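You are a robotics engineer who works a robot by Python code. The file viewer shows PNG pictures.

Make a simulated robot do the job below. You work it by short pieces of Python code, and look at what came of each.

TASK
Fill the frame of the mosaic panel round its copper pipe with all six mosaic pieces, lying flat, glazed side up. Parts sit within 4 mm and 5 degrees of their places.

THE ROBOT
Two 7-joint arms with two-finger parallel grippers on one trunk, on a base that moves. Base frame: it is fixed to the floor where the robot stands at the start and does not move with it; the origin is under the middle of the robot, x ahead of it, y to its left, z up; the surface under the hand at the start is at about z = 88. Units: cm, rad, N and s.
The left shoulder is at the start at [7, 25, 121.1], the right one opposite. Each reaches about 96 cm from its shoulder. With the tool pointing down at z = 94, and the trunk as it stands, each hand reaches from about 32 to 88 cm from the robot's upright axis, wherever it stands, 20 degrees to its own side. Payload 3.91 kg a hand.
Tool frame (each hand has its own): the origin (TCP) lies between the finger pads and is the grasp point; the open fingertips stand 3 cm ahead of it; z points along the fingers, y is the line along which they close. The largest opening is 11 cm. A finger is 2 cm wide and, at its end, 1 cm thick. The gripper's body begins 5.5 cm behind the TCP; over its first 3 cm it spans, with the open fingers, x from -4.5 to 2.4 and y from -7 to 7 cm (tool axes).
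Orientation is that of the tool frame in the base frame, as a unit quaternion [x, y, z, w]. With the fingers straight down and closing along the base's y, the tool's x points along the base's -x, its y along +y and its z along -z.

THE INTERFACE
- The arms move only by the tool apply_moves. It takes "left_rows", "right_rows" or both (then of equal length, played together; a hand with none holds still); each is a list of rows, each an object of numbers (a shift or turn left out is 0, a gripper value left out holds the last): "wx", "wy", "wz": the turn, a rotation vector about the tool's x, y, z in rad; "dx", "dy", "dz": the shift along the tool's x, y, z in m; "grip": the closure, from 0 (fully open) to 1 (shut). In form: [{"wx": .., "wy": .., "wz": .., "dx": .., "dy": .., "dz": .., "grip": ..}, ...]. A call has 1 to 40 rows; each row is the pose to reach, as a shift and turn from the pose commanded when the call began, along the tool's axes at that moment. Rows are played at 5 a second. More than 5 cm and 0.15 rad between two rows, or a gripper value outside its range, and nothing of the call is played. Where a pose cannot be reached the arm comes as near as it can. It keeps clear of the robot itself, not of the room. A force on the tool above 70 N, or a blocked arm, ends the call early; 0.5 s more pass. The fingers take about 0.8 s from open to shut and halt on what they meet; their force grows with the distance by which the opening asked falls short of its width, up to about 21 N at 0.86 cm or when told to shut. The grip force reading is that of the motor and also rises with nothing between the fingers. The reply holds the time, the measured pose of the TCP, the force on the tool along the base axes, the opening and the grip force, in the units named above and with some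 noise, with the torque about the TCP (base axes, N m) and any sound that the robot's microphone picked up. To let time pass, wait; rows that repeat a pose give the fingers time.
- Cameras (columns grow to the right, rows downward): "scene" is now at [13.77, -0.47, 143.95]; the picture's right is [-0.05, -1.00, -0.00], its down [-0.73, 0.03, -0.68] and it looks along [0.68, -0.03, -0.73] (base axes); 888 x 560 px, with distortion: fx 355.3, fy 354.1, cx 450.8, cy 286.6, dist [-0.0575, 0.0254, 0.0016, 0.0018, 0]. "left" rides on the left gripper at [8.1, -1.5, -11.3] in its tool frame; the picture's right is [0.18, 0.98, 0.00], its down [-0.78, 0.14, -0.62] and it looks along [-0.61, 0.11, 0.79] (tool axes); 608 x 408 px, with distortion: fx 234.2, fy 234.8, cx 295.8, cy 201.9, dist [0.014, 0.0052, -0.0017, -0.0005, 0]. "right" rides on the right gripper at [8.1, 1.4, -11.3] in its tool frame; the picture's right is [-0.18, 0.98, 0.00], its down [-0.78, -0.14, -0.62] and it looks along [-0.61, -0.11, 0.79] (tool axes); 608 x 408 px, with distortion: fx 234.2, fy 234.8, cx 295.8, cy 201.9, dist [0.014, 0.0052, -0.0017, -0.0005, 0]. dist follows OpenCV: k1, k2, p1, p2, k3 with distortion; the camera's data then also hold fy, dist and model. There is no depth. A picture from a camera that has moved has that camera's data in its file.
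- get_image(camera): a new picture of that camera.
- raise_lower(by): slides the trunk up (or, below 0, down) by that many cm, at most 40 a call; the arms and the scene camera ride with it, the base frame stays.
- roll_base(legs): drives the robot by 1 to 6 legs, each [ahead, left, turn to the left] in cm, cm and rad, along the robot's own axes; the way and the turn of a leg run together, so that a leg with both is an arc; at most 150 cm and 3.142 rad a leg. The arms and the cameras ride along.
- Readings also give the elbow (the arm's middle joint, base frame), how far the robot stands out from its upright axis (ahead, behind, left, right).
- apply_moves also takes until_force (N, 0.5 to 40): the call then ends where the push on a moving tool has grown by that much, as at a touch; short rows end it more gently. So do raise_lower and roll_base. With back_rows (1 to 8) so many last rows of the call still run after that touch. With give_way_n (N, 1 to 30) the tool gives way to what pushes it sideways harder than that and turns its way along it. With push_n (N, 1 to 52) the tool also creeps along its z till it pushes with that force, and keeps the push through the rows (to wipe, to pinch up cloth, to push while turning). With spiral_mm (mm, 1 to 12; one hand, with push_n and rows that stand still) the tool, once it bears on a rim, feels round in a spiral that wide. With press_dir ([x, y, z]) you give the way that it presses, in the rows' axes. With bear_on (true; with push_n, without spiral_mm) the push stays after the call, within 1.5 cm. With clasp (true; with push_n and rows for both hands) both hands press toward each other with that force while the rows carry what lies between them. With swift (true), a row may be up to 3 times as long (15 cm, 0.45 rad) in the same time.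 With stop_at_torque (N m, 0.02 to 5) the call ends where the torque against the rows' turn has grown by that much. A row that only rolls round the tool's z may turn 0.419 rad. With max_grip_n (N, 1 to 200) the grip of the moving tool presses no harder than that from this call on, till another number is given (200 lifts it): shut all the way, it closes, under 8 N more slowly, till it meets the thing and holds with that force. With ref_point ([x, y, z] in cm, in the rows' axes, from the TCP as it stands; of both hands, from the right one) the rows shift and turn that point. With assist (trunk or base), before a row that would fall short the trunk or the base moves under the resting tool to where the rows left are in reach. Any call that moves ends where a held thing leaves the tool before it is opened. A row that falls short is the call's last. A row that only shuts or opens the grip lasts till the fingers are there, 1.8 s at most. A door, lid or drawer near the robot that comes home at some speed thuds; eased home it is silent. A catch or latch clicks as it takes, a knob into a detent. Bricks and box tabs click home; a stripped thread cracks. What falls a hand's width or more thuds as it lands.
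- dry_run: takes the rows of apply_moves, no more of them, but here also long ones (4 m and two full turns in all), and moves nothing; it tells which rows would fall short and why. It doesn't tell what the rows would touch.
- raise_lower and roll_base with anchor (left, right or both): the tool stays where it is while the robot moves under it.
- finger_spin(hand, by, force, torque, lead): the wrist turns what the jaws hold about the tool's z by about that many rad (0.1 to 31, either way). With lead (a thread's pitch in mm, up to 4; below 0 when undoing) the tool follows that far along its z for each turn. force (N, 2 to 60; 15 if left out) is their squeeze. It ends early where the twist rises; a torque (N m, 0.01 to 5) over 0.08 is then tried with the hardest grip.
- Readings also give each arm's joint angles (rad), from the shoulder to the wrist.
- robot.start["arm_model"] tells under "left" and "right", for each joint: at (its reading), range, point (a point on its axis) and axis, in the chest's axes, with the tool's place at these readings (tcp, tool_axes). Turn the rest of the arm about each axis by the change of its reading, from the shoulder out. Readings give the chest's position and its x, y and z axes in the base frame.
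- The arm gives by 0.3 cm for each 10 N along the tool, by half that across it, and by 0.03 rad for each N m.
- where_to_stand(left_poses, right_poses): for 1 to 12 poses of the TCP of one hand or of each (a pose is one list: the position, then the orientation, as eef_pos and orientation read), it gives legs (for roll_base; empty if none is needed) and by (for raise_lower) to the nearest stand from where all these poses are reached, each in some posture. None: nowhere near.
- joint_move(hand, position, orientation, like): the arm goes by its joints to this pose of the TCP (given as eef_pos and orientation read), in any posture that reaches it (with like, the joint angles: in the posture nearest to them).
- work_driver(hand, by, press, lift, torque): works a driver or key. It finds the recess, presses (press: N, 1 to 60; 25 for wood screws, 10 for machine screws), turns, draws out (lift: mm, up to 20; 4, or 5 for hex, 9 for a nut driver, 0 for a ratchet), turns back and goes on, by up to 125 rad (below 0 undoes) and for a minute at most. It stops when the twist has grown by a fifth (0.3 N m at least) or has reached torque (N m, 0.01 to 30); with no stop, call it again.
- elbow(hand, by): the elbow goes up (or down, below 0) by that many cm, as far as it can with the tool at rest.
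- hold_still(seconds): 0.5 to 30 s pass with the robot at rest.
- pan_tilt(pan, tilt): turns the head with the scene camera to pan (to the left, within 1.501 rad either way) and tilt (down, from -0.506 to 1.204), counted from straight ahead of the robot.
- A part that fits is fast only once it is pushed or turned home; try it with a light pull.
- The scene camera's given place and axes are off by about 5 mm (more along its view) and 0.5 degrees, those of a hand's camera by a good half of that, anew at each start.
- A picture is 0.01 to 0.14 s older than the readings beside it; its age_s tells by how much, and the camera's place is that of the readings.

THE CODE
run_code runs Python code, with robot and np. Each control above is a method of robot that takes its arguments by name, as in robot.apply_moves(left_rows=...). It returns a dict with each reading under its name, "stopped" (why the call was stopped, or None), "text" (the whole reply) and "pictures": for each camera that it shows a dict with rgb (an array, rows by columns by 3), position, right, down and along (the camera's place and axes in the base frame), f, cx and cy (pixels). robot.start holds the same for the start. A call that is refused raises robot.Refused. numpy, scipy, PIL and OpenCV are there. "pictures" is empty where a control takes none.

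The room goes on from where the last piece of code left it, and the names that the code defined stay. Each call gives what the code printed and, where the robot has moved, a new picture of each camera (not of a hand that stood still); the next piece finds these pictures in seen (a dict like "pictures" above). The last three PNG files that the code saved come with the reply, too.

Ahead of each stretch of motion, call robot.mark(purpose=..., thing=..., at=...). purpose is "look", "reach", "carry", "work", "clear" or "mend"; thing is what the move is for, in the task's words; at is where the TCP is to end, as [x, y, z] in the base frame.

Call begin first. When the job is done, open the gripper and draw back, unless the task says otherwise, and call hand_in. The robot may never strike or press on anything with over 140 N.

Request:
begin()

```text
The code runs in /workdir/runs/start0.
t: 0.0
left_eef_pos: [55.66, 13.16, 117.35]
left_orientation: [-0.001, 1.0, 0.0, -0.002]
left_contact_force: [0.8, 0.5, -0.1]
left_ft_torque: [0.06, -0.01, 0.02]
left_gripper_width: 10.98
left_grasp_force: 0.1
left_joint angles: [1.595, 0.567, -1.194, 1.772, 1.672, -1.948, 1.229]
left_elbow: [41.84, 44.99, 122.58]
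right_eef_pos: [42.55, -26.31, 119.3]
right_orientation: [0.0, 1.0, 0.0, -0.001]
right_contact_force: [0.5, -0.6, 0.8]
right_ft_torque: [-0.02, -0.01, -0.01]
right_gripper_width: 11.02
right_grasp_force: 0.0
right_joint angles: [1.567, 0.988, -1.023, 2.182, -1.241, 2.011, -1.873]
right_elbow: [30.71, -57.44, 121.94]
trunk travel left (down, up): [-64.6, 29.4]
robot x, y, heading: [0.34, 0.24, 0.002]
stands out: [60.7, 29.0, 52.8, 65.5]
chest position: [0.47, -0.07, 121.06]
chest axes: [[1.0, 0.0, -0.0038], [0.0, 1.0, 0.0006], [0.0038, -0.0006, 1.0]]
head pan, tilt: [-0.047, 0.817]
at 0 s; pictures: scene, right, left
```

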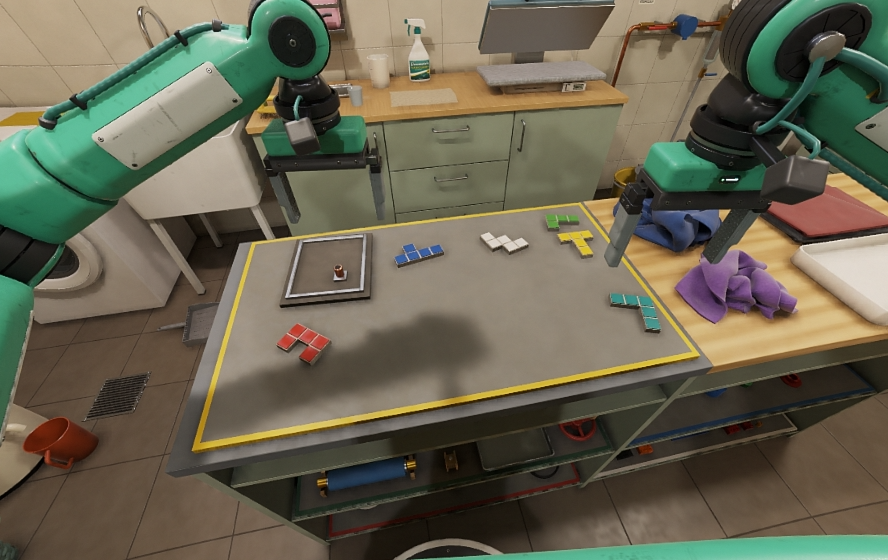

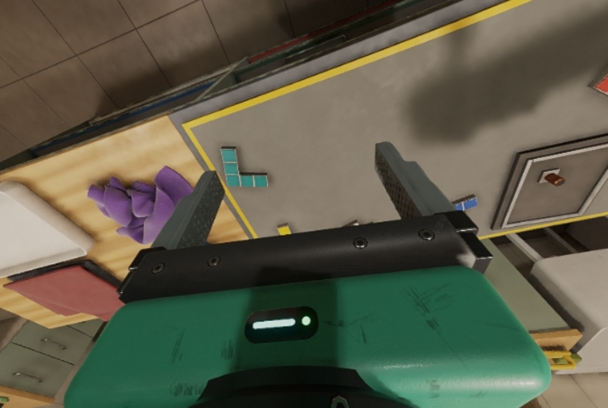

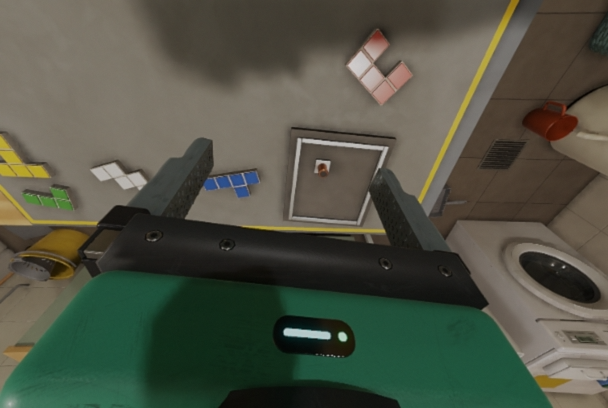

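```python
import cv2, json
from PIL import Image
print(robot.start.keys())
P=robot.start['pictures']
for k,v in P.items():
    print(k,{a:(b if a!='rgb' else b.shape) for a,b in v.items()})
im=P['scene']['rgb']
Image.fromarray(im).save('scene0.png')
Image.fromarray(cv2.resize(im[195:375,260:470],None,fx=6,fy=6,interpolation=cv2.INTER_CUBIC)).save('a.png')
Image.fromarray(cv2.resize(im[195:345,465:680],None,fx=6,fy=6,interpolation=cv2.INTER_CUBIC)).save('b.png')
print(robot.start['arm_model'])
```

```text
dict_keys(['stopped', 'text', 't', 'left_eef_pos', 'left_orientation', 'left_contact_force', 'left_ft_torque', 'left_gripper_width', 'left_grasp_force', 'left_joint angles', 'left_elbow', 'right_eef_pos', 'right_orientation', 'right_contact_force', 'right_ft_torque', 'right_gripper_width', 'right_grasp_force', 'right_joint angles', 'right_elbow', 'trunk travel left (down, up)', 'robot x, y, heading', 'stands out', 'chest position', 'chest axes', 'head pan, tilt', 'pictures', 'arm_model'])
scene {'position': array([ 13.77,  -0.47, 143.95]), 'right': array([-4.660e-02, -9.989e-01, -4.000e-04]), 'down': array([-0.7306,  0.0343, -0.682 ]), 'along': array([ 0.6812, -0.0315, -0.7314]), 'f': 355.3, 'cx': 450.8, 'cy': 286.6, 'fy': 354.1, 'dist': array([-0.0575,  0.0254,  0.0016,  0.0018,  0.    ]), 'model': 'radial', 'age_s': 0.049, 'rgb': (560, 888, 3)}
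right {'position': array([ 34.53, -24.88, 130.53]), 'right': array([0.177 , 0.9842, 0.0015]), 'down': array([ 0.7765, -0.1405,  0.6142]), 'along': array([ 0.6047, -0.1076, -0.7891]), 'f': 234.2, 'cx': 295.8, 'cy': 201.9, 'fy': 234.8, 'dist': array([ 0.014 ,  0.0052, -0.0017, -0.0005,  0.    ]), 'model': 'radial', 'age_s': 0.045, 'rgb': (408, 608, 3)}
left {'position': array([ 47.52,  11.6 , 128.56]), 'right': array([-0.1812,  0.9834,  0.0022]), 'down': array([0.7753, 0.1415, 0.6155]), 'along': array([ 0.605 ,  0.1133, -0.7881]), 'f': 234.2, 'cx': 295.8, 'cy': 201.9, 'fy': 234.8, 'dist': array([ 0.014 ,  0.0052, -0.0017, -0.0005,  0.    ]), 'model': 'radial', 'age_s': 0.024, 'rgb': (408, 608, 3)}
{'left': {'at': [1.59593, 0.56723, -1.19293, 1.77168, 1.6722, -1.94831, 1.22889], 'range': [[-1.15192, 2.96706], [-0.40143, 2.56563], [-2.56563, 2.56563], [0.03491, 2.51327], [-2.86234, 2.86234], [-2.00713, 2.00713], [-3.00197, 3.00197]], 'point': [[6.54, 17.51, 0.05], [6.54, 25.07, 0.04], [16.66, 31.52, 0.33], [41.24, 44.99, 1.77], [46.76, 35.37, 6.37], [54.58, 13.36, 15.7], [54.61, 13.35, 10.2]], 'axis': [[0.0, -1.0, 0.0006], [-0.0289, 0.0006, 0.9996], [-0.843, -0.5373, -0.024], [0.2249, -0.3116, -0.9232], [-0.3106, 0.8751, -0.3711], [-0.9416, -0.3367, -0.0061], [-0.0066, 0.0005, 1.0]], 'slides': [False, False, False, False, False, False, False], 'tcp': [54.7, 13.35, -3.3], 'tool_axes': [[-1.0, -0.0015, -0.0066], [-0.0015, 1.0, -0.0005], [0.0066, -0.0005, -1.0]]}, 'right': {'at': [1.56748, 0.98698, -1.02276, 2.18219, -1.24023, 2.00975, -1.87291], 'range': [[-1.15192, 2.96706], [-0.40143, 2.56563], [-2.56563, 2.56563], [0.03491, 2.51327], [-2.86234, 2.86234], [-2.00713, 2.00713], [-3.00197, 3.00197]], 'point': [[6.54, -17.37, 0.07], [6.54, -24.93, 0.07], [13.15, -34.94, 0.08], [30.01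, -57.36, 1.14], [34.89, -47.96, 6.79], [41.6, -26.21, 17.51], [41.63, -26.21, 12.01]], 'axis': [[0.0, -1.0, 0.0006], [0.0004, -0.0006, -1.0], [0.5512, -0.8344, 0.0007], [-0.435, -0.2867, 0.8536], [0.2666, 0.8645, 0.4262], [-0.9547, 0.2976, -0.0064], [0.0065, -0.0007, -1.0]], 'slides': [False, False, False, False, False, False, False], 'tcp': [41.72, -26.22, -1.49], 'tool_axes': [[-1.0, 0.0, -0.0065], [0.0, 1.0, -0.0007], [0.0065, -0.0007, -1.0]]}}
at 0 s; pictures: scene0.png, a.png, b.png
```

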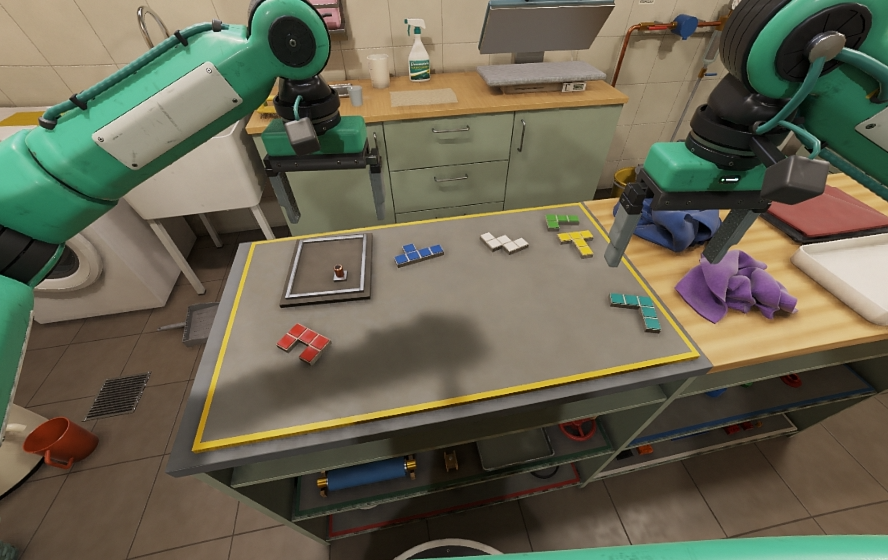

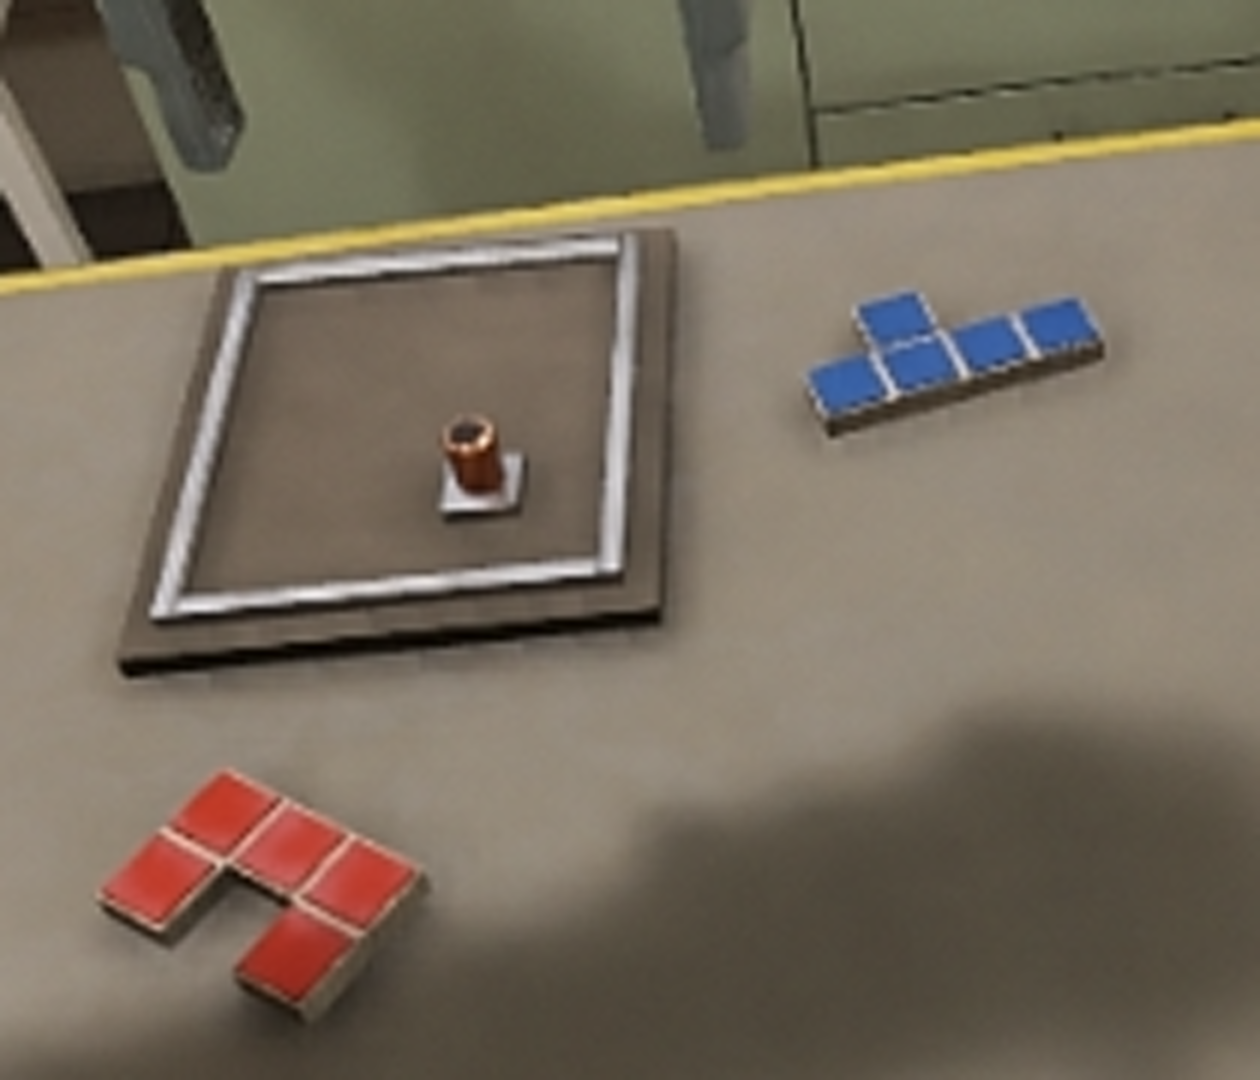

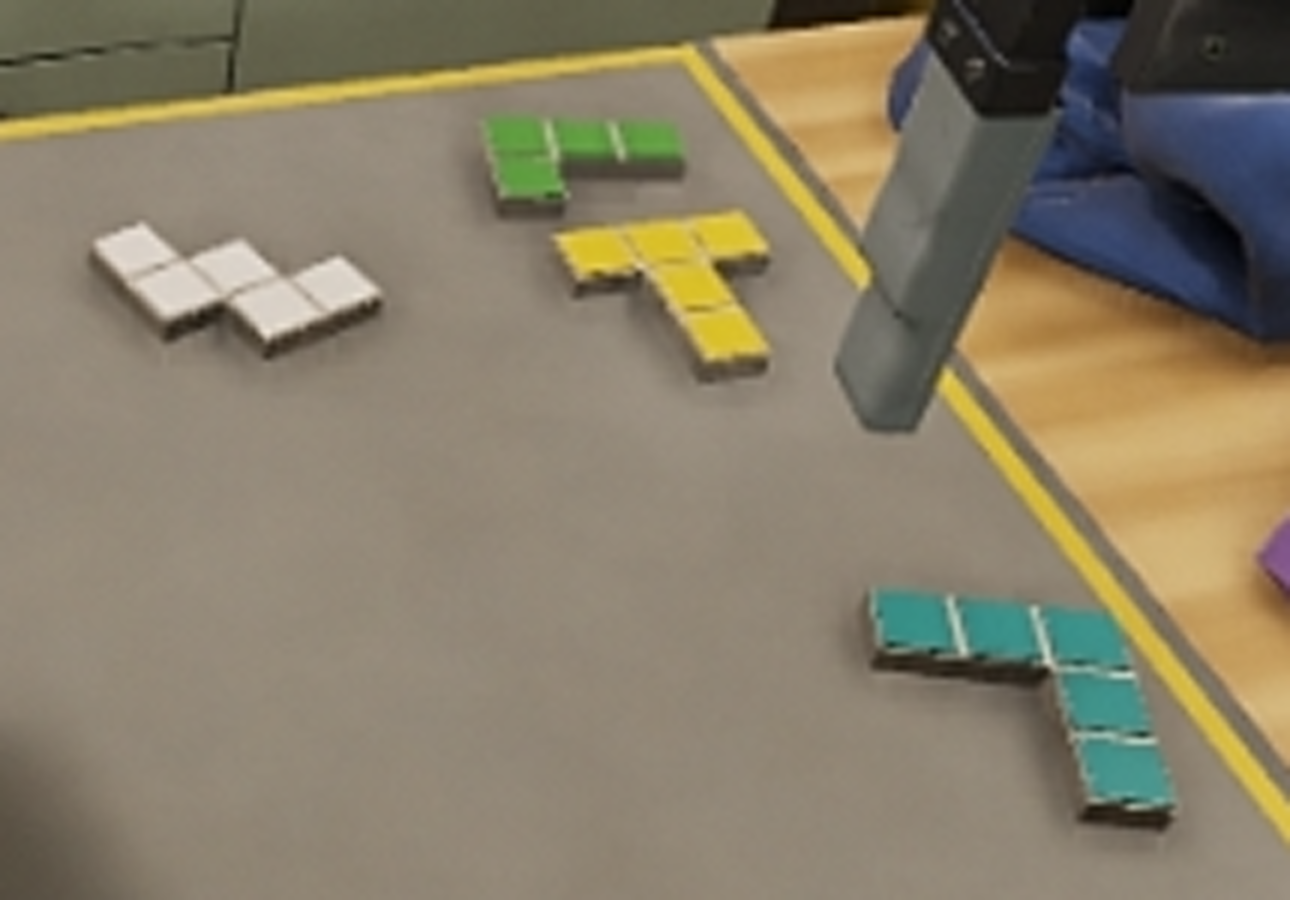

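```python
from scipy.spatial.transform import Rotation as Rot
def Kof(c): return np.array([[c['f'],0,c['cx']],[0,c.get('fy',c['f']),c['cy']],[0,0,1.]])
def Rof(c):
    R=np.array([c['right'],c['down'],c['along']],float)
    u,s,vt=np.linalg.svd(R); return u@vt
def proj(c,X):
    X=np.asarray(X,float); sh=X.shape[:-1]
    Y=(X.reshape(-1,3)-c['position'])@Rof(c).T
    x=Y[:,0]/Y[:,2]; y=Y[:,1]/Y[:,2]
    k1,k2,p1,p2,k3=c['dist']; r2=x*x+y*y
    d=1+k1*r2+k2*r2**2+k3*r2**3
    xd=x*d+2*p1*x*y+p2*(r2+2*x*x); yd=y*d+p1*(r2+2*y*y)+2*p2*x*y
    uv=np.stack([c['f']*xd+c['cx'],c['fy']*yd+c['cy']],-1)
    uv[Y[:,2]<=0]=-1e4
    return uv.reshape(sh+(2,))
def ray(c,uv):
    uv=np.asarray(uv,float).reshape(-1,1,2)
    n=cv2.undistortPointsIter(uv,Kof(c),np.array(c['dist'],float),None,None,(3,50,1e-9)).reshape(-1,2)
    d=np.c_[n,np.ones(len(n))]@Rof(c)
    return d/np.linalg.norm(d,axis=1)[:,None]
def back(c,uv,z):
    d=ray(c,uv); t=(z-c['position'][2])/d[:,2]
    return c['position']+d*t[:,None]
def tri(obs):
    A=np.zeros((3,3));b=np.zeros(3)
    for c,uv in obs:
        d=ray(c,uv)[0]; M=np.eye(3)-np.outer(d,d); A+=M; b+=M@c['position']
    X=np.linalg.solve(A,b)
    return X,[np.round(proj(c,X)-uv,1) for c,uv in obs]
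def ortho(c,x0,x1,y0,y1,z,s=20,grid=5):
    # up = +x, left = +y
    xs=x1-(np.arange(int((x1-x0)*s))+.5)/s; ys=y1-(np.arange(int((y1-y0)*s))+.5)/s
    X,Y=np.meshgrid(xs,ys,indexing='ij')
    uv=proj(c,np.stack([X,Y,np.full_like(X,z)],-1)).astype(np.float32)
    o=cv2.remap(np.ascontiguousarray(c['rgb']),uv[...,0],uv[...,1],cv2.INTER_CUBIC)
    if grid:
        for x in np.arange(np.ceil(x0/grid)*grid,x1,grid):
            r=int((x1-x)*s); cv2.line(o,(0,r),(12,r),(255,255,255),1); cv2.putText(o,'%g'%x,(14,r+4),0,.4,(255,255,255),1)
            for y in np.arange(np.ceil(y0/grid)*grid,y1,grid):
                cv2.drawMarker(o,(int((y1-y)*s),r),(255,0,255),0,5,1)
        for y in np.arange(np.ceil(y0/grid)*grid,y1,grid):
            q=int((y1-y)*s); cv2.line(o,(q,0),(q,12),(255,255,255),1); cv2.putText(o,'%g'%y,(q-8,24),0,.4,(255,255,255),1)
    return o
def save(n,a): Image.fromarray(np.ascontiguousarray(a)).save(n)
S0=P['scene'];L0=P['left'];R0=P['right']
save('a.png',ortho(S0,35,100,-50,40,89,14))
save('b.png',ortho(L0,35,100,-50,40,89,14))
save('c.png',ortho(R0,35,100,-50,40,89,14))
```

```text
at 0 s; pictures: a.png, b.png, c.png
```

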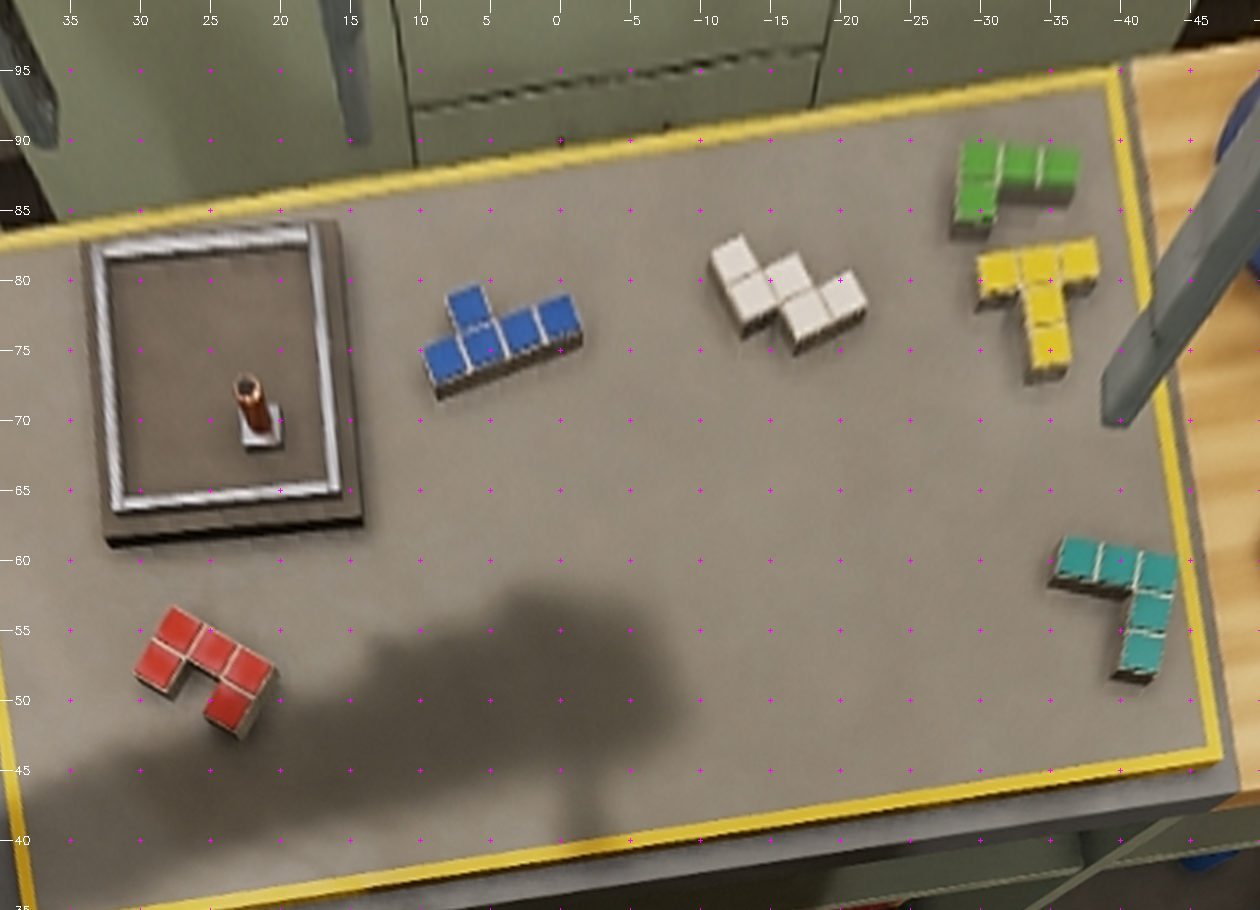

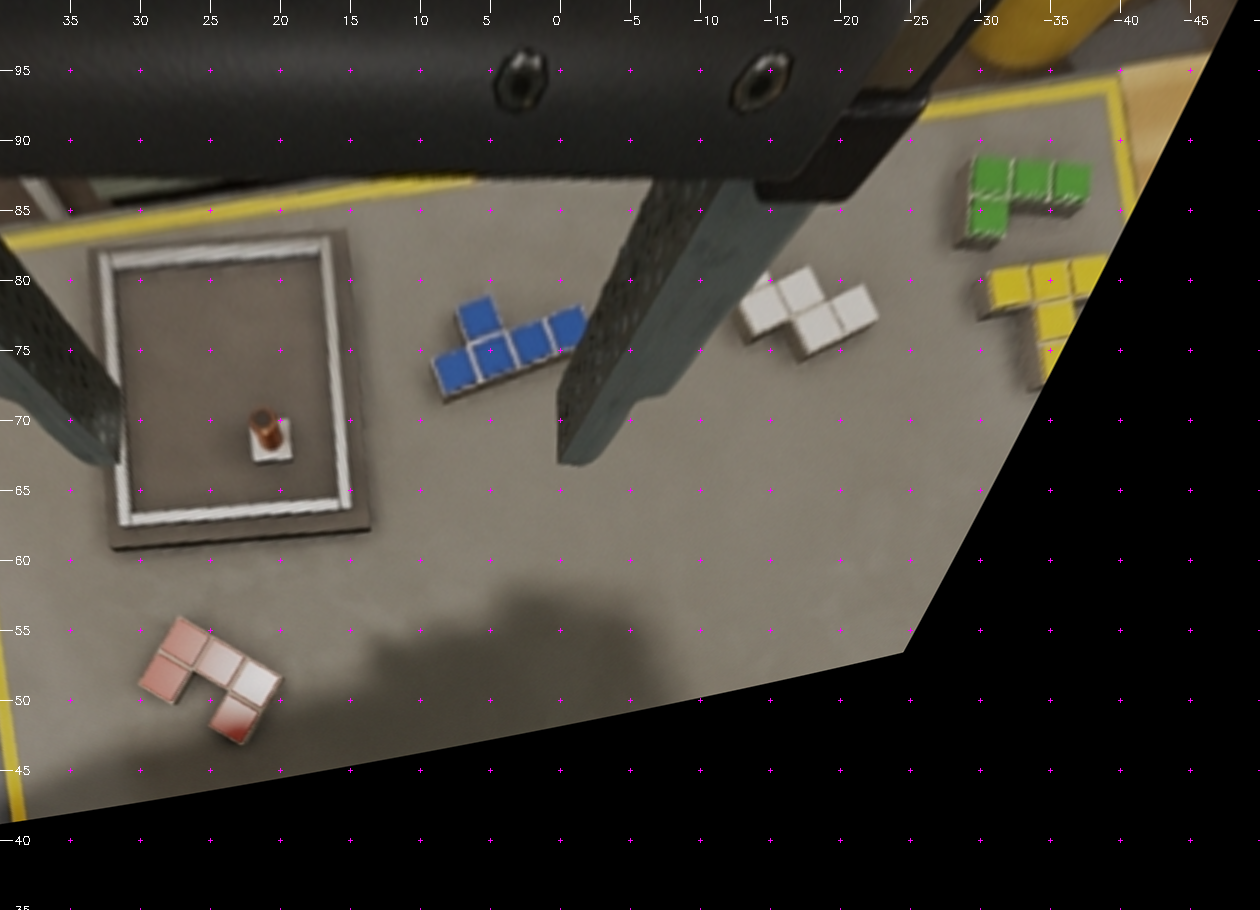

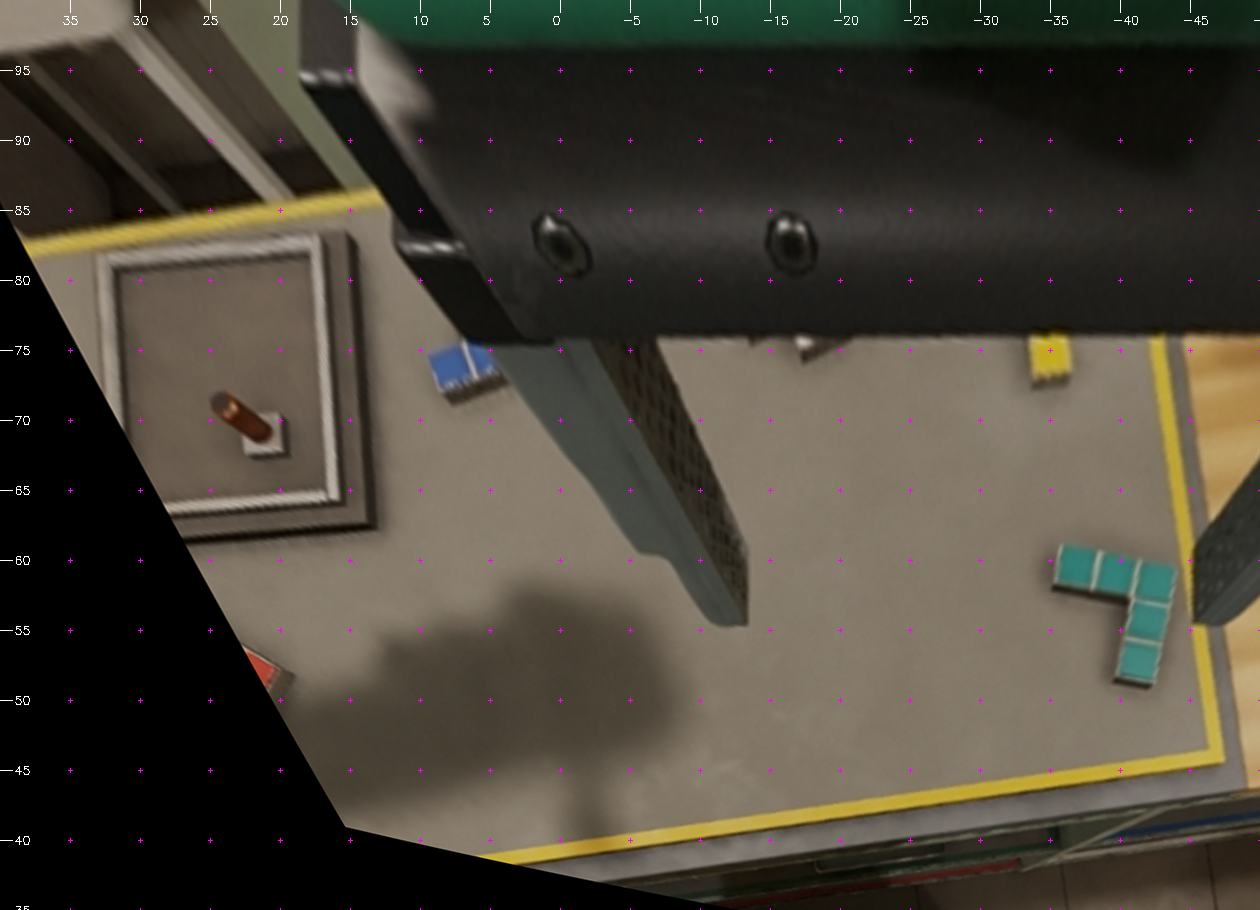

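```python
SH={'U':[(0,0),(0,1),(1,1),(2,1),(2,0)],
'Y':[(0,0),(1,0),(2,0),(3,0),(1,1)],
'W':[(0,2),(0,1),(1,1),(1,0),(2,0)],
'T':[(0,2),(1,2),(2,2),(1,1),(1,0)],
'V':[(0,2),(1,2),(2,2),(2,1),(2,0)],
'L':[(0,0),(0,1),(1,1),(2,1)]}
def rotc(cs,k):
    for _ in range(k): cs=[(-b,a) for a,b in cs]
    return cs
def solve(flip):
    pl={}
    for n,cs0 in SH.items():
        seenp=set();pl[n]=[]
        for f in ([0,1] if flip else [0]):
          for k in range(4):
            cs=rotc([(-a,b) for a,b in cs0] if f else cs0,k)
            for i in range(-6,10):
                for j in range(-6,10):
                    q=[(a+i,b+j) for a,b in cs]; fs=frozenset(q)
                    if all(0<=a<5 and 0<=b<6 for a,b in q) and (3,1) not in fs and fs not in seenp:
                        seenp.add(fs); pl[n].append((fs,f,k,i,j))
    out=[]
    def rec(free,left,cur):
        if not left: out.append(dict(cur));return
        c=min(free)
        for n in left:
            for p in pl[n]:
                if c in p[0] and p[0]<=free: rec(free-p[0],left-{n},cur+[(n,p)])
    rec(frozenset((a,b) for a in range(5) for b in range(6))-{(3,1)},set(SH),[])
    return out
sols=solve(True)
for s in sols:
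    g=[['o']*5 for _ in range(6)]
    for n,p in s.items():
        for a,b in p[0]: g[b][a]=n
    print('\n'.join(' '.join(r) for r in g[::-1])); print({n:p[1:] for n,p in s.items()},'\n')
im=L0['rgb']
save('a.png',cv2.resize(im[15:235,195:425],None,fx=5,fy=5,interpolation=cv2.INTER_CUBIC))
im=R0['rgb']
save('b.png',cv2.resize(im[120:240,440:608],None,fx=7,fy=7,interpolation=cv2.INTER_CUBIC))
```

```text
Y Y Y Y T
L Y T T T
L L L W T
U U W W V
U W W o V
U U V V V
{'U': (0, 1, 1, 0), 'L': (1, 2, 0, 4), 'Y': (1, 2, 0, 5), 'W': (0, 1, 3, 1), 'V': (0, 3, 2, 2), 'T': (0, 3, 2, 5)} 

T Y Y Y Y
T T T Y W
T U U W W
L U W W V
L U U o V
L L V V V
{'L': (0, 1, 1, 0), 'T': (0, 1, 2, 3), 'U': (0, 1, 2, 1), 'Y': (0, 2, 4, 5), 'V': (0, 3, 2, 2), 'W': (0, 1, 4, 2)} 

W W V V V
Y W W T V
Y Y W T V
Y L T T T
Y L U o U
L L U U U
{'L': (1, 3, 0, 0), 'Y': (0, 3, 0, 4), 'W': (0, 2, 2, 5), 'U': (0, 2, 4, 1), 'T': (0, 2, 4, 4), 'V': (0, 0, 2, 3)} 

W W T T T
Y W W T V
Y Y W T V
Y L V V V
Y L U o U
L L U U U
{'L': (1, 3, 0, 0), 'Y': (0, 3, 0, 4), 'W': (0, 2, 2, 5), 'U': (0, 2, 4, 1), 'V': (0, 3, 2, 4), 'T': (0, 0, 2, 3)} 

T Y Y Y Y
T T T Y W
T U U W W
V U W W L
V U U o L
V V V L L
{'V': (0, 2, 2, 2), 'T': (0, 1, 2, 3), 'U': (0, 1, 2, 1), 'Y': (0, 2, 4, 5), 'W': (0, 1, 4, 2), 'L': (1, 3, 3, 0)}
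at 0 s; pictures: a.png, b.png
```

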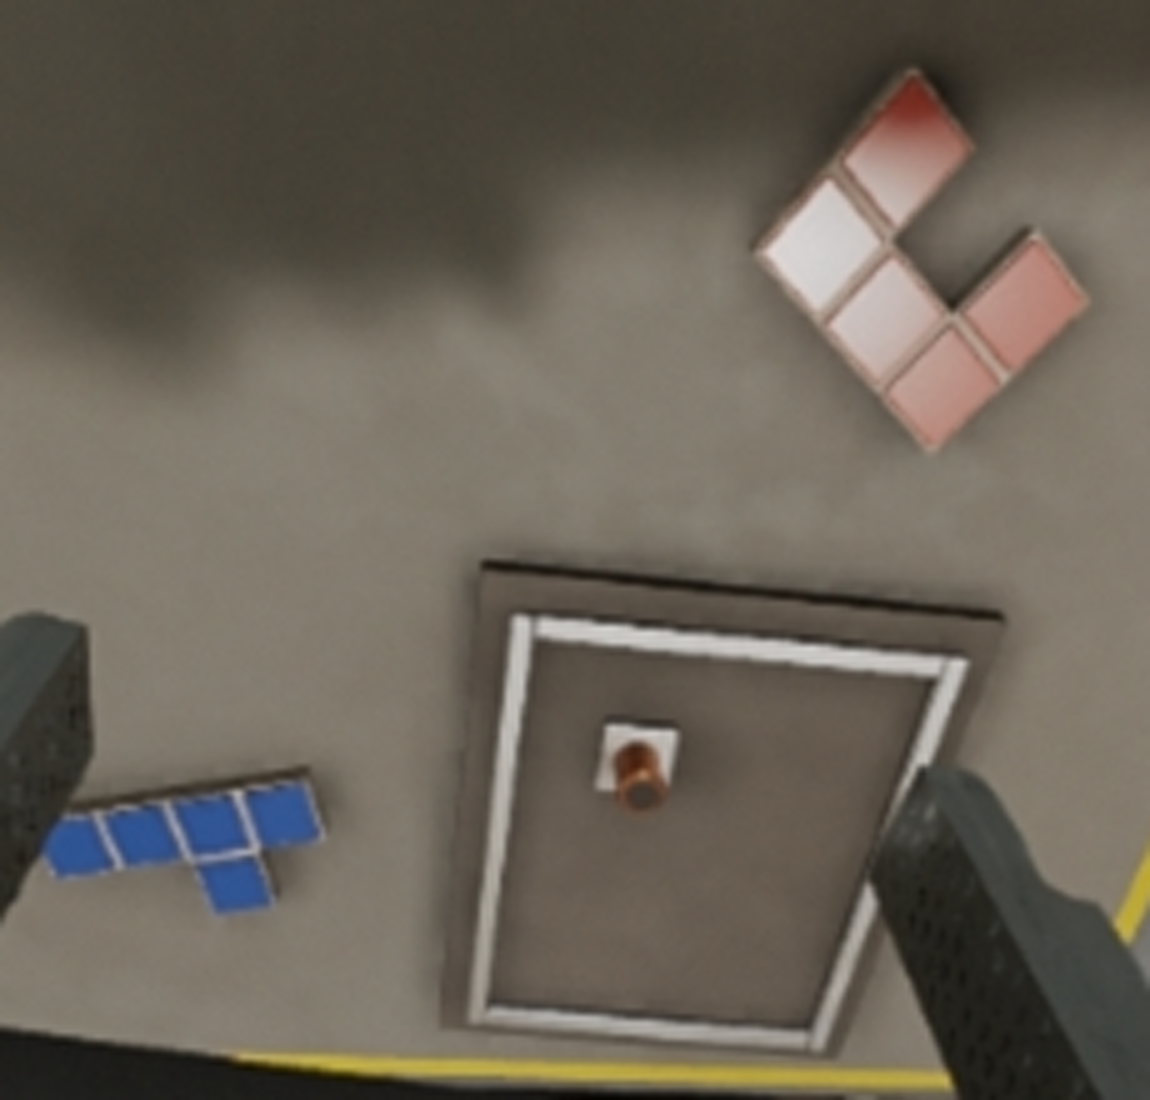

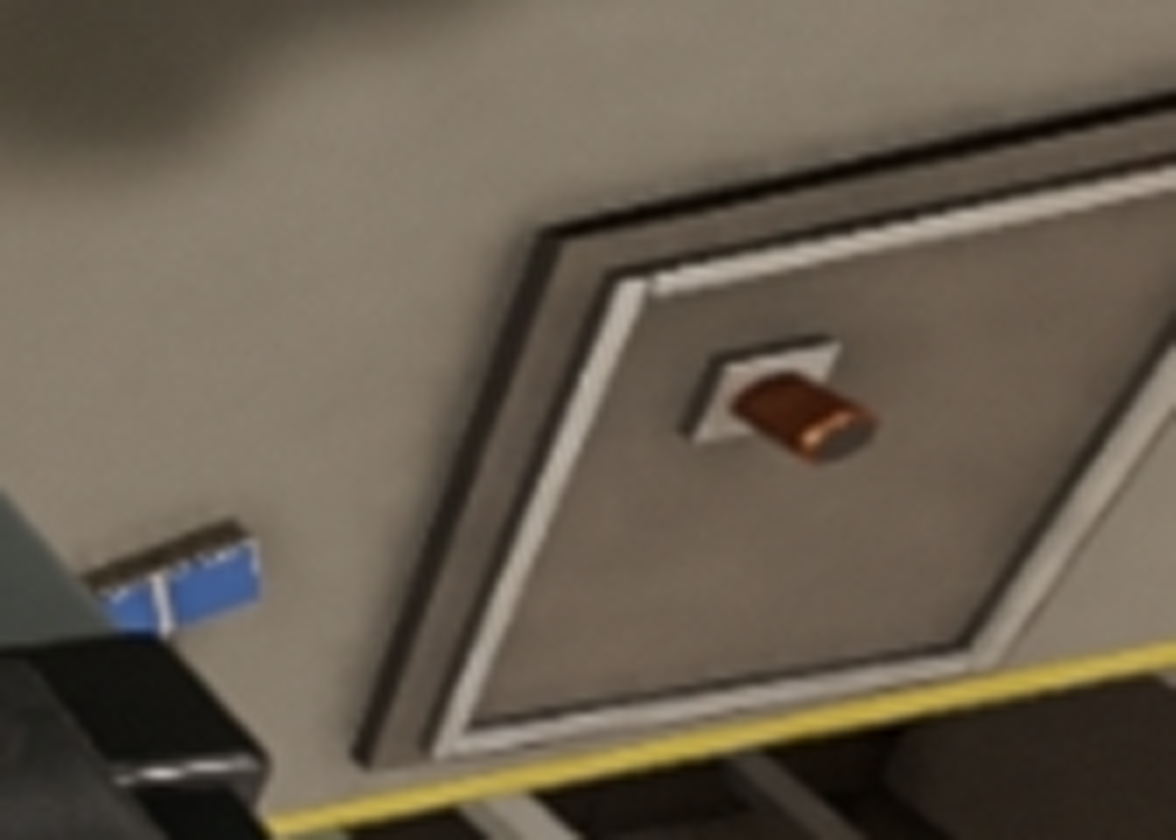

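```python
SOL=sols[1]
r=robot.get_image(camera='left'); print(r.keys()); print(r['text'])
def grab(cam,n=6):
    cs=[robot.get_image(camera=cam)['pictures'][cam] for _ in range(n)]
    c=dict(cs[-1])
    for k in ['position','right','down','along']: c[k]=np.mean([a[k] for a in cs],0)
    c['img']=np.mean([a['rgb'].astype(np.float32) for a in cs],0); c['rgb']=np.clip(c['img']+.5,0,255).astype(np.uint8)
    c['sd']=(np.std([a['position'] for a in cs],0),np.std([a['along'] for a in cs],0),np.std([a['rgb'].astype(float) for a in cs],0).mean())
    c['cam']=cam
    return c
S0=grab('scene');L0=grab('left');R0=grab('right')
for c in (S0,L0,R0): print(c['position'],c['sd'])
sa=lambda x,y:(260+(x+.5)/6-.5,195+(y+.5)/6-.5)
la=lambda x,y:(195+(x+.5)/5-.5,15+(y+.5)/5-.5)
ra=lambda x,y:(440+(x+.5)/7-.5,120+(y+.5)/7-.5)
np.set_printoptions(precision=3,suppress=True,linewidth=150)
print('pipe top',tri([(S0,sa(468,433)),(L0,la(643,793)),(R0,ra(842,437))]))
print('panel top NR',tri([(S0,sa(660,607)),(L0,la(482,571)),(R0,ra(559,240))]))
print('panel bot NR',tri([(S0,sa(661,622)),(L0,la(482,561)),(R0,ra(540,228))]))
print('rim top NR',tri([(S0,sa(620,571)),(L0,la(513,615)),(R0,ra(620,282))]))
print('rim top FR',tri([(S0,sa(637,234)),(L0,la(470,1021)),(R0,ra(432,757))]))
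print('Y top corner',tri([(S0,sa(803,373)),(L0,la(325,838)),(R0,ra(261,599))]))
def quat(psi): return (Rot.from_euler('z',psi,degrees=True)*Rot.from_quat([0,1,0,0])).as_quat()
def pose(x,y,z,psi): return [x,y,z]+list(quat(psi))
print(robot.where_to_stand(right_poses=[pose(87.5,-33,91.5,-94),pose(77,29,92.5,94),pose(67,29,92.5,4),pose(57,-41,91.5,80)])['text'])
save('a.png',cv2.resize(S0['rgb'][380:560,150:750],None,fx=2.2,fy=2.2,interpolation=cv2.INTER_CUBIC))
```

```text
dict_keys(['stopped', 'text', 'taken', 'pictures'])
taken
[ 13.77  -0.47 143.95] (array([1.77635684e-15, 5.55111512e-17, 2.84217094e-14]), array([0.00000000e+00, 0.00000000e+00, 1.11022302e-16]), np.float64(0.6825039161174118))
[ 47.52  11.6  128.56] (array([0.00000000e+00, 0.00000000e+00, 2.84217094e-14]), array([0., 0., 0.]), np.float64(2.829493027407879))
[ 34.53 -24.88 130.53] (array([0., 0., 0.]), array([1.11022302e-16, 1.38777878e-17, 0.00000000e+00]), np.float64(4.068338123662096))
pipe top (array([68.351, 20.615, 92.254]), [array([1.3, 1.5]), array([0.4, 1.3]), array([1.6, 0.3])])
panel top NR (array([62.49 , 13.682, 89.321]), [array([1.5, 1.3]), array([0.4, 1.4]), array([1.7, 0.1])])
panel bot NR (array([62.43 , 13.697, 88.625]), [array([1.7, 1.2]), array([0.6, 1.5]), array([ 1.8, -0.1])])
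rim top NR (array([63.531, 14.987, 90.127]), [array([1.7, 1.1]), array([0.6, 1.5]), array([ 1.8, -0.2])])
rim top FR (array([82.434, 16.684, 89.805]), [array([1.5, 1.2]), array([0.9, 0.8]), array([1. , 0.5])])
Y top corner (array([74.275,  9.439, 89.359]), [array([1.7, 0.9]), array([0.9, 1.2]), array([ 1.2, -0.1])])
legs: [[7.5, -7.5, 0.0], [0.0, 0.0, 1.047]]
by: 0.0
at 0 s; pictures: scene, a.png
```

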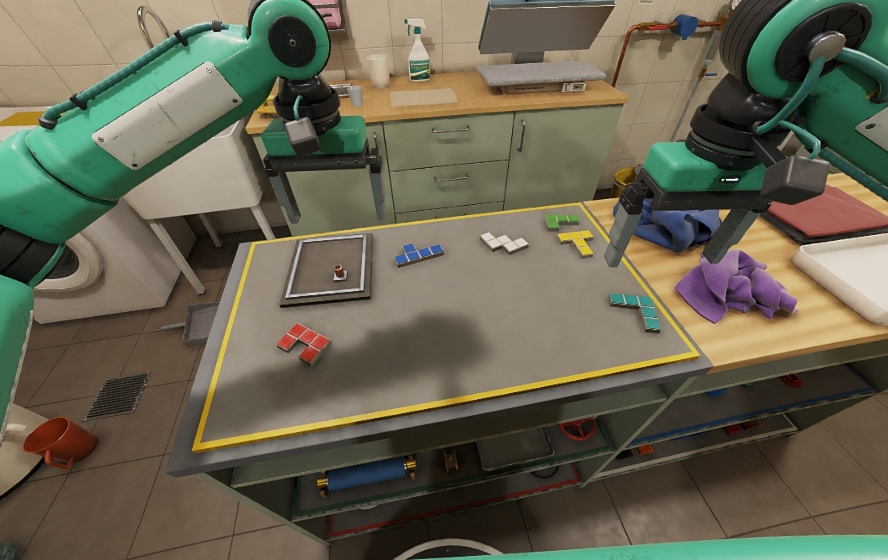

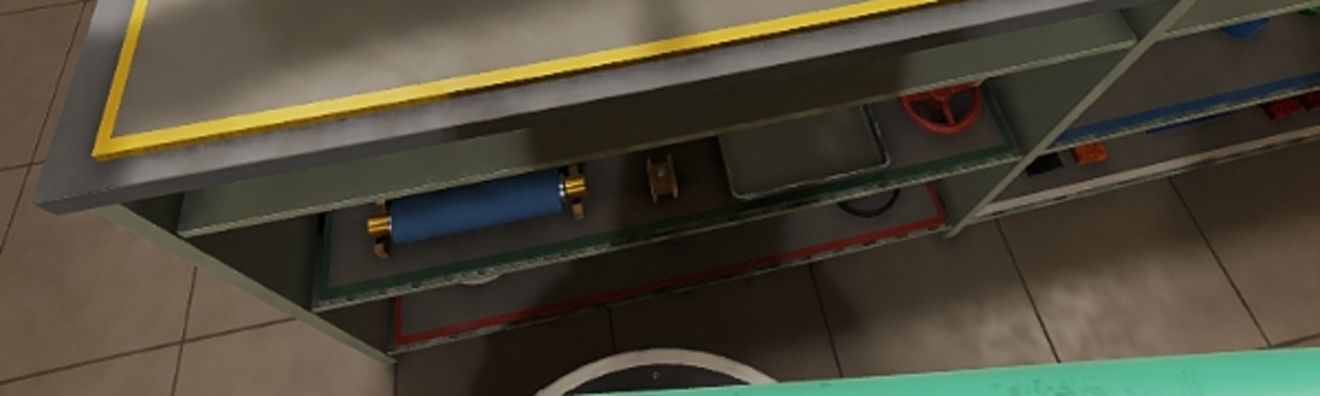

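```python
ST=dict(robot.start); LOG=[]
def upd(r):
    global ST
    ST={**ST,**{k:v for k,v in r.items()}}
    LOG.append({k:v for k,v in r.items() if k!='pictures'}|{'cams':{n:{a:b for a,b in c.items() if a!='rgb'} for n,c in r['pictures'].items()}})
    return r
def cur(h): return np.array(ST[h+'_eef_pos'],float),Rot.from_quat(ST[h+'_orientation'])
DOWN=Rot.from_quat([0,1,0,0])
def yaw_of(R):
    m=(R*DOWN.inv()).as_matrix(); return np.degrees(np.arctan2(m[1,0]-m[0,1],m[0,0]+m[1,1]))
def tilt_of(R): return np.degrees(R.as_matrix()[:2,2])
def show(h):
    p,R=cur(h); print(h,'t',ST['t'],'stop',ST['stopped'],'p',p,'psi %.2f'%yaw_of(R),'tilt',tilt_of(R),'F',ST[h+'_contact_force'],'T',ST[h+'_ft_torque'],'w',ST[h+'_gripper_width'],'gf',ST[h+'_grasp_force'],'\n  q',ST[h+'_joint angles'],'elb',ST[h+'_elbow'])
    for l in ST['text'].split('\n'):
        if 'sound' in l or 'heard' in l: print(l)
def gw(w): return float(np.clip(1-w/11,0,1))
def curve(pts,rad=6):
    pts=[np.array(p,float) for p in pts]; out=[pts[0]]
    for i in range(1,len(pts)-1):
        a,b,c=pts[i-1:i+2]; la_=np.linalg.norm(b-a); lc=np.linalg.norm(c-b)
        ra_=min(rad,la_*(.7 if i==1 else .5)); rc=min(rad,lc*(.7 if i==len(pts)-2 else .5))
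        p=b+(a-b)/la_*ra_; q=b+(c-b)/lc*rc
        out+=[(1-t)**2*p+2*t*(1-t)*b+t*t*q for t in np.linspace(0,1,15)]
    out.append(pts[-1]); out=np.array(out)
    s=np.r_[0,np.cumsum(np.linalg.norm(np.diff(out,axis=0),axis=1)+1e-9)]
    return out,s
def ease(t,a=.3):
    t=np.clip(t,0,1); v=1/(1-a)
    return np.where(t<a,v*t*t/(2*a),np.where(t>1-a,1-v*(1-t)**2/(2*a),v*(t-a/2)))
def plan(h,pts,dpsi=0.,width=None,n=None,v=3.5,win=(0,1),gwin=(0,.7),level=True,rad=6):
    p0,R0_=cur(h); psi0=yaw_of(R0_)
    C,s=curve([p0]+list(pts),rad)
    if n is None: n=int(max(3,np.ceil(s[-1]/.7/v),np.ceil(abs(np.radians(dpsi))/.8/.14/(win[1]-win[0]))))
    e=(R0_.inv()*Rot.from_quat(quat(psi0))).as_rotvec()*(1 if level else 0)
    w0=ST[h+'_gripper_width']; rows=[]
    for i in range(1,n+1):
        t=i/n; u=float(ease(t))*s[-1]; p=np.array([np.interp(u,s,C[:,k]) for k in range(3)])
        f=float(ease((t-win[0])/(win[1]-win[0]),.2))
        R=Rot.from_euler('z',dpsi*f,degrees=True)*R0_*Rot.from_rotvec(e*t)
        d=R0_.inv().apply(p-p0)/100; w=(R0_.inv()*R).as_rotvec()
        row=dict(zip(['dx','dy','dz','wx','wy','wz'],map(float,np.r_[d,w])))
        if width is not None and t>=gwin[0]: row['grip']=gw(width)
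        rows.append(row)
    return rows
def go(h,pts,dpsi=0.,kw={},**k):
    rows=plan(h,pts,dpsi,**k); r=upd(robot.apply_moves(**{h+'_rows':rows},**kw)); show(h); return r
def dry(h,pts,dpsi=0.,**k):
    rows=plan(h,pts,dpsi,**k); t=robot.dry_run(**{h+'_rows':rows})['text']; print(len(rows),t); return t
dry('left',[[76.1,5.4,106],[76.1,5.4,97.5]],-69.5,width=8)
dry('left',[[78.5,21.5,106],[78.5,21.5,92.5]],95,width=8)
print(back(S0,[(150+390/2.2,380+363/2.2),(150+950/2.2,380+238/2.2)],0), back(S0,[(166,471),(711,366)],88.3))
for z in (20,30,40): print(z,back(S0,[(150+x/2.2,380+y/2.2) for x,y in [(537,394),(590,362),(667,348),(730,358),(779,382)]],z)[:,:2].round(1).tolist())
```

```text
14 every row is in reach
16 every row is in reach
[[ 31.291  40.362   0.   ]
 [ 44.518 -49.795   0.   ]] [[ 30.384  40.963  88.3  ]
 [ 43.845 -48.803  88.3  ]]
20 [[24.8, 15.2], [28.0, 8.4], [29.1, -1.7], [27.6, -9.9], [24.7, -16.0]]
30 [[23.9, 13.9], [26.8, 7.7], [27.9, -1.6], [26.5, -9.2], [23.8, -14.7]]
40 [[23.0, 12.7], [25.7, 7.0], [26.6, -1.5], [25.4, -8.4], [23.0, -13.5]]
at 0 s; pictures: scene
```

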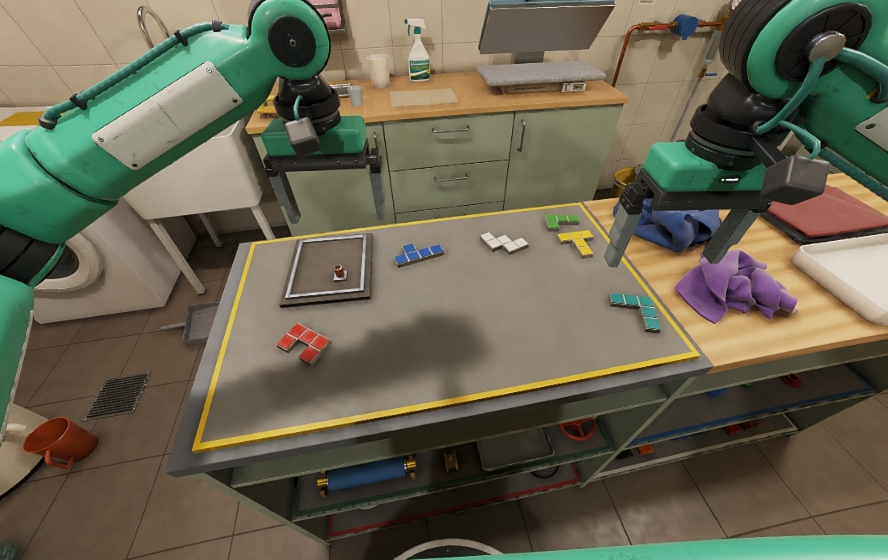

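```python
robot.mark(purpose='reach',thing='blue mosaic piece',at=[76.1,5.4,91.8])
go('left',[[76.1,5.4,104],[76.1,5.4,96.5]],-69.5,width=8,v=3)
L1=grab('left')
save('a.png',cv2.resize(L1['rgb'][:260,120:480],None,fx=3.5,fy=3.5,interpolation=cv2.INTER_CUBIC))
save('b.png',ortho(L1,68,84,-6,14,89.4,50,1))
```

```text
left t 4.4 stop None p [76.11  5.48 96.57] psi -69.22 tilt [0.036 0.254] F [0.4, 0.0, -0.1] T [0.01, -0.02, 0.02] w 8.0 gf 0.0 
  q [1.48, 0.147, -1.529, 0.881, 1.478, -1.534, -0.475] elb [46.71, 28.93, 117.55]
at 4 s; pictures: scene, left, a.png, b.png
```

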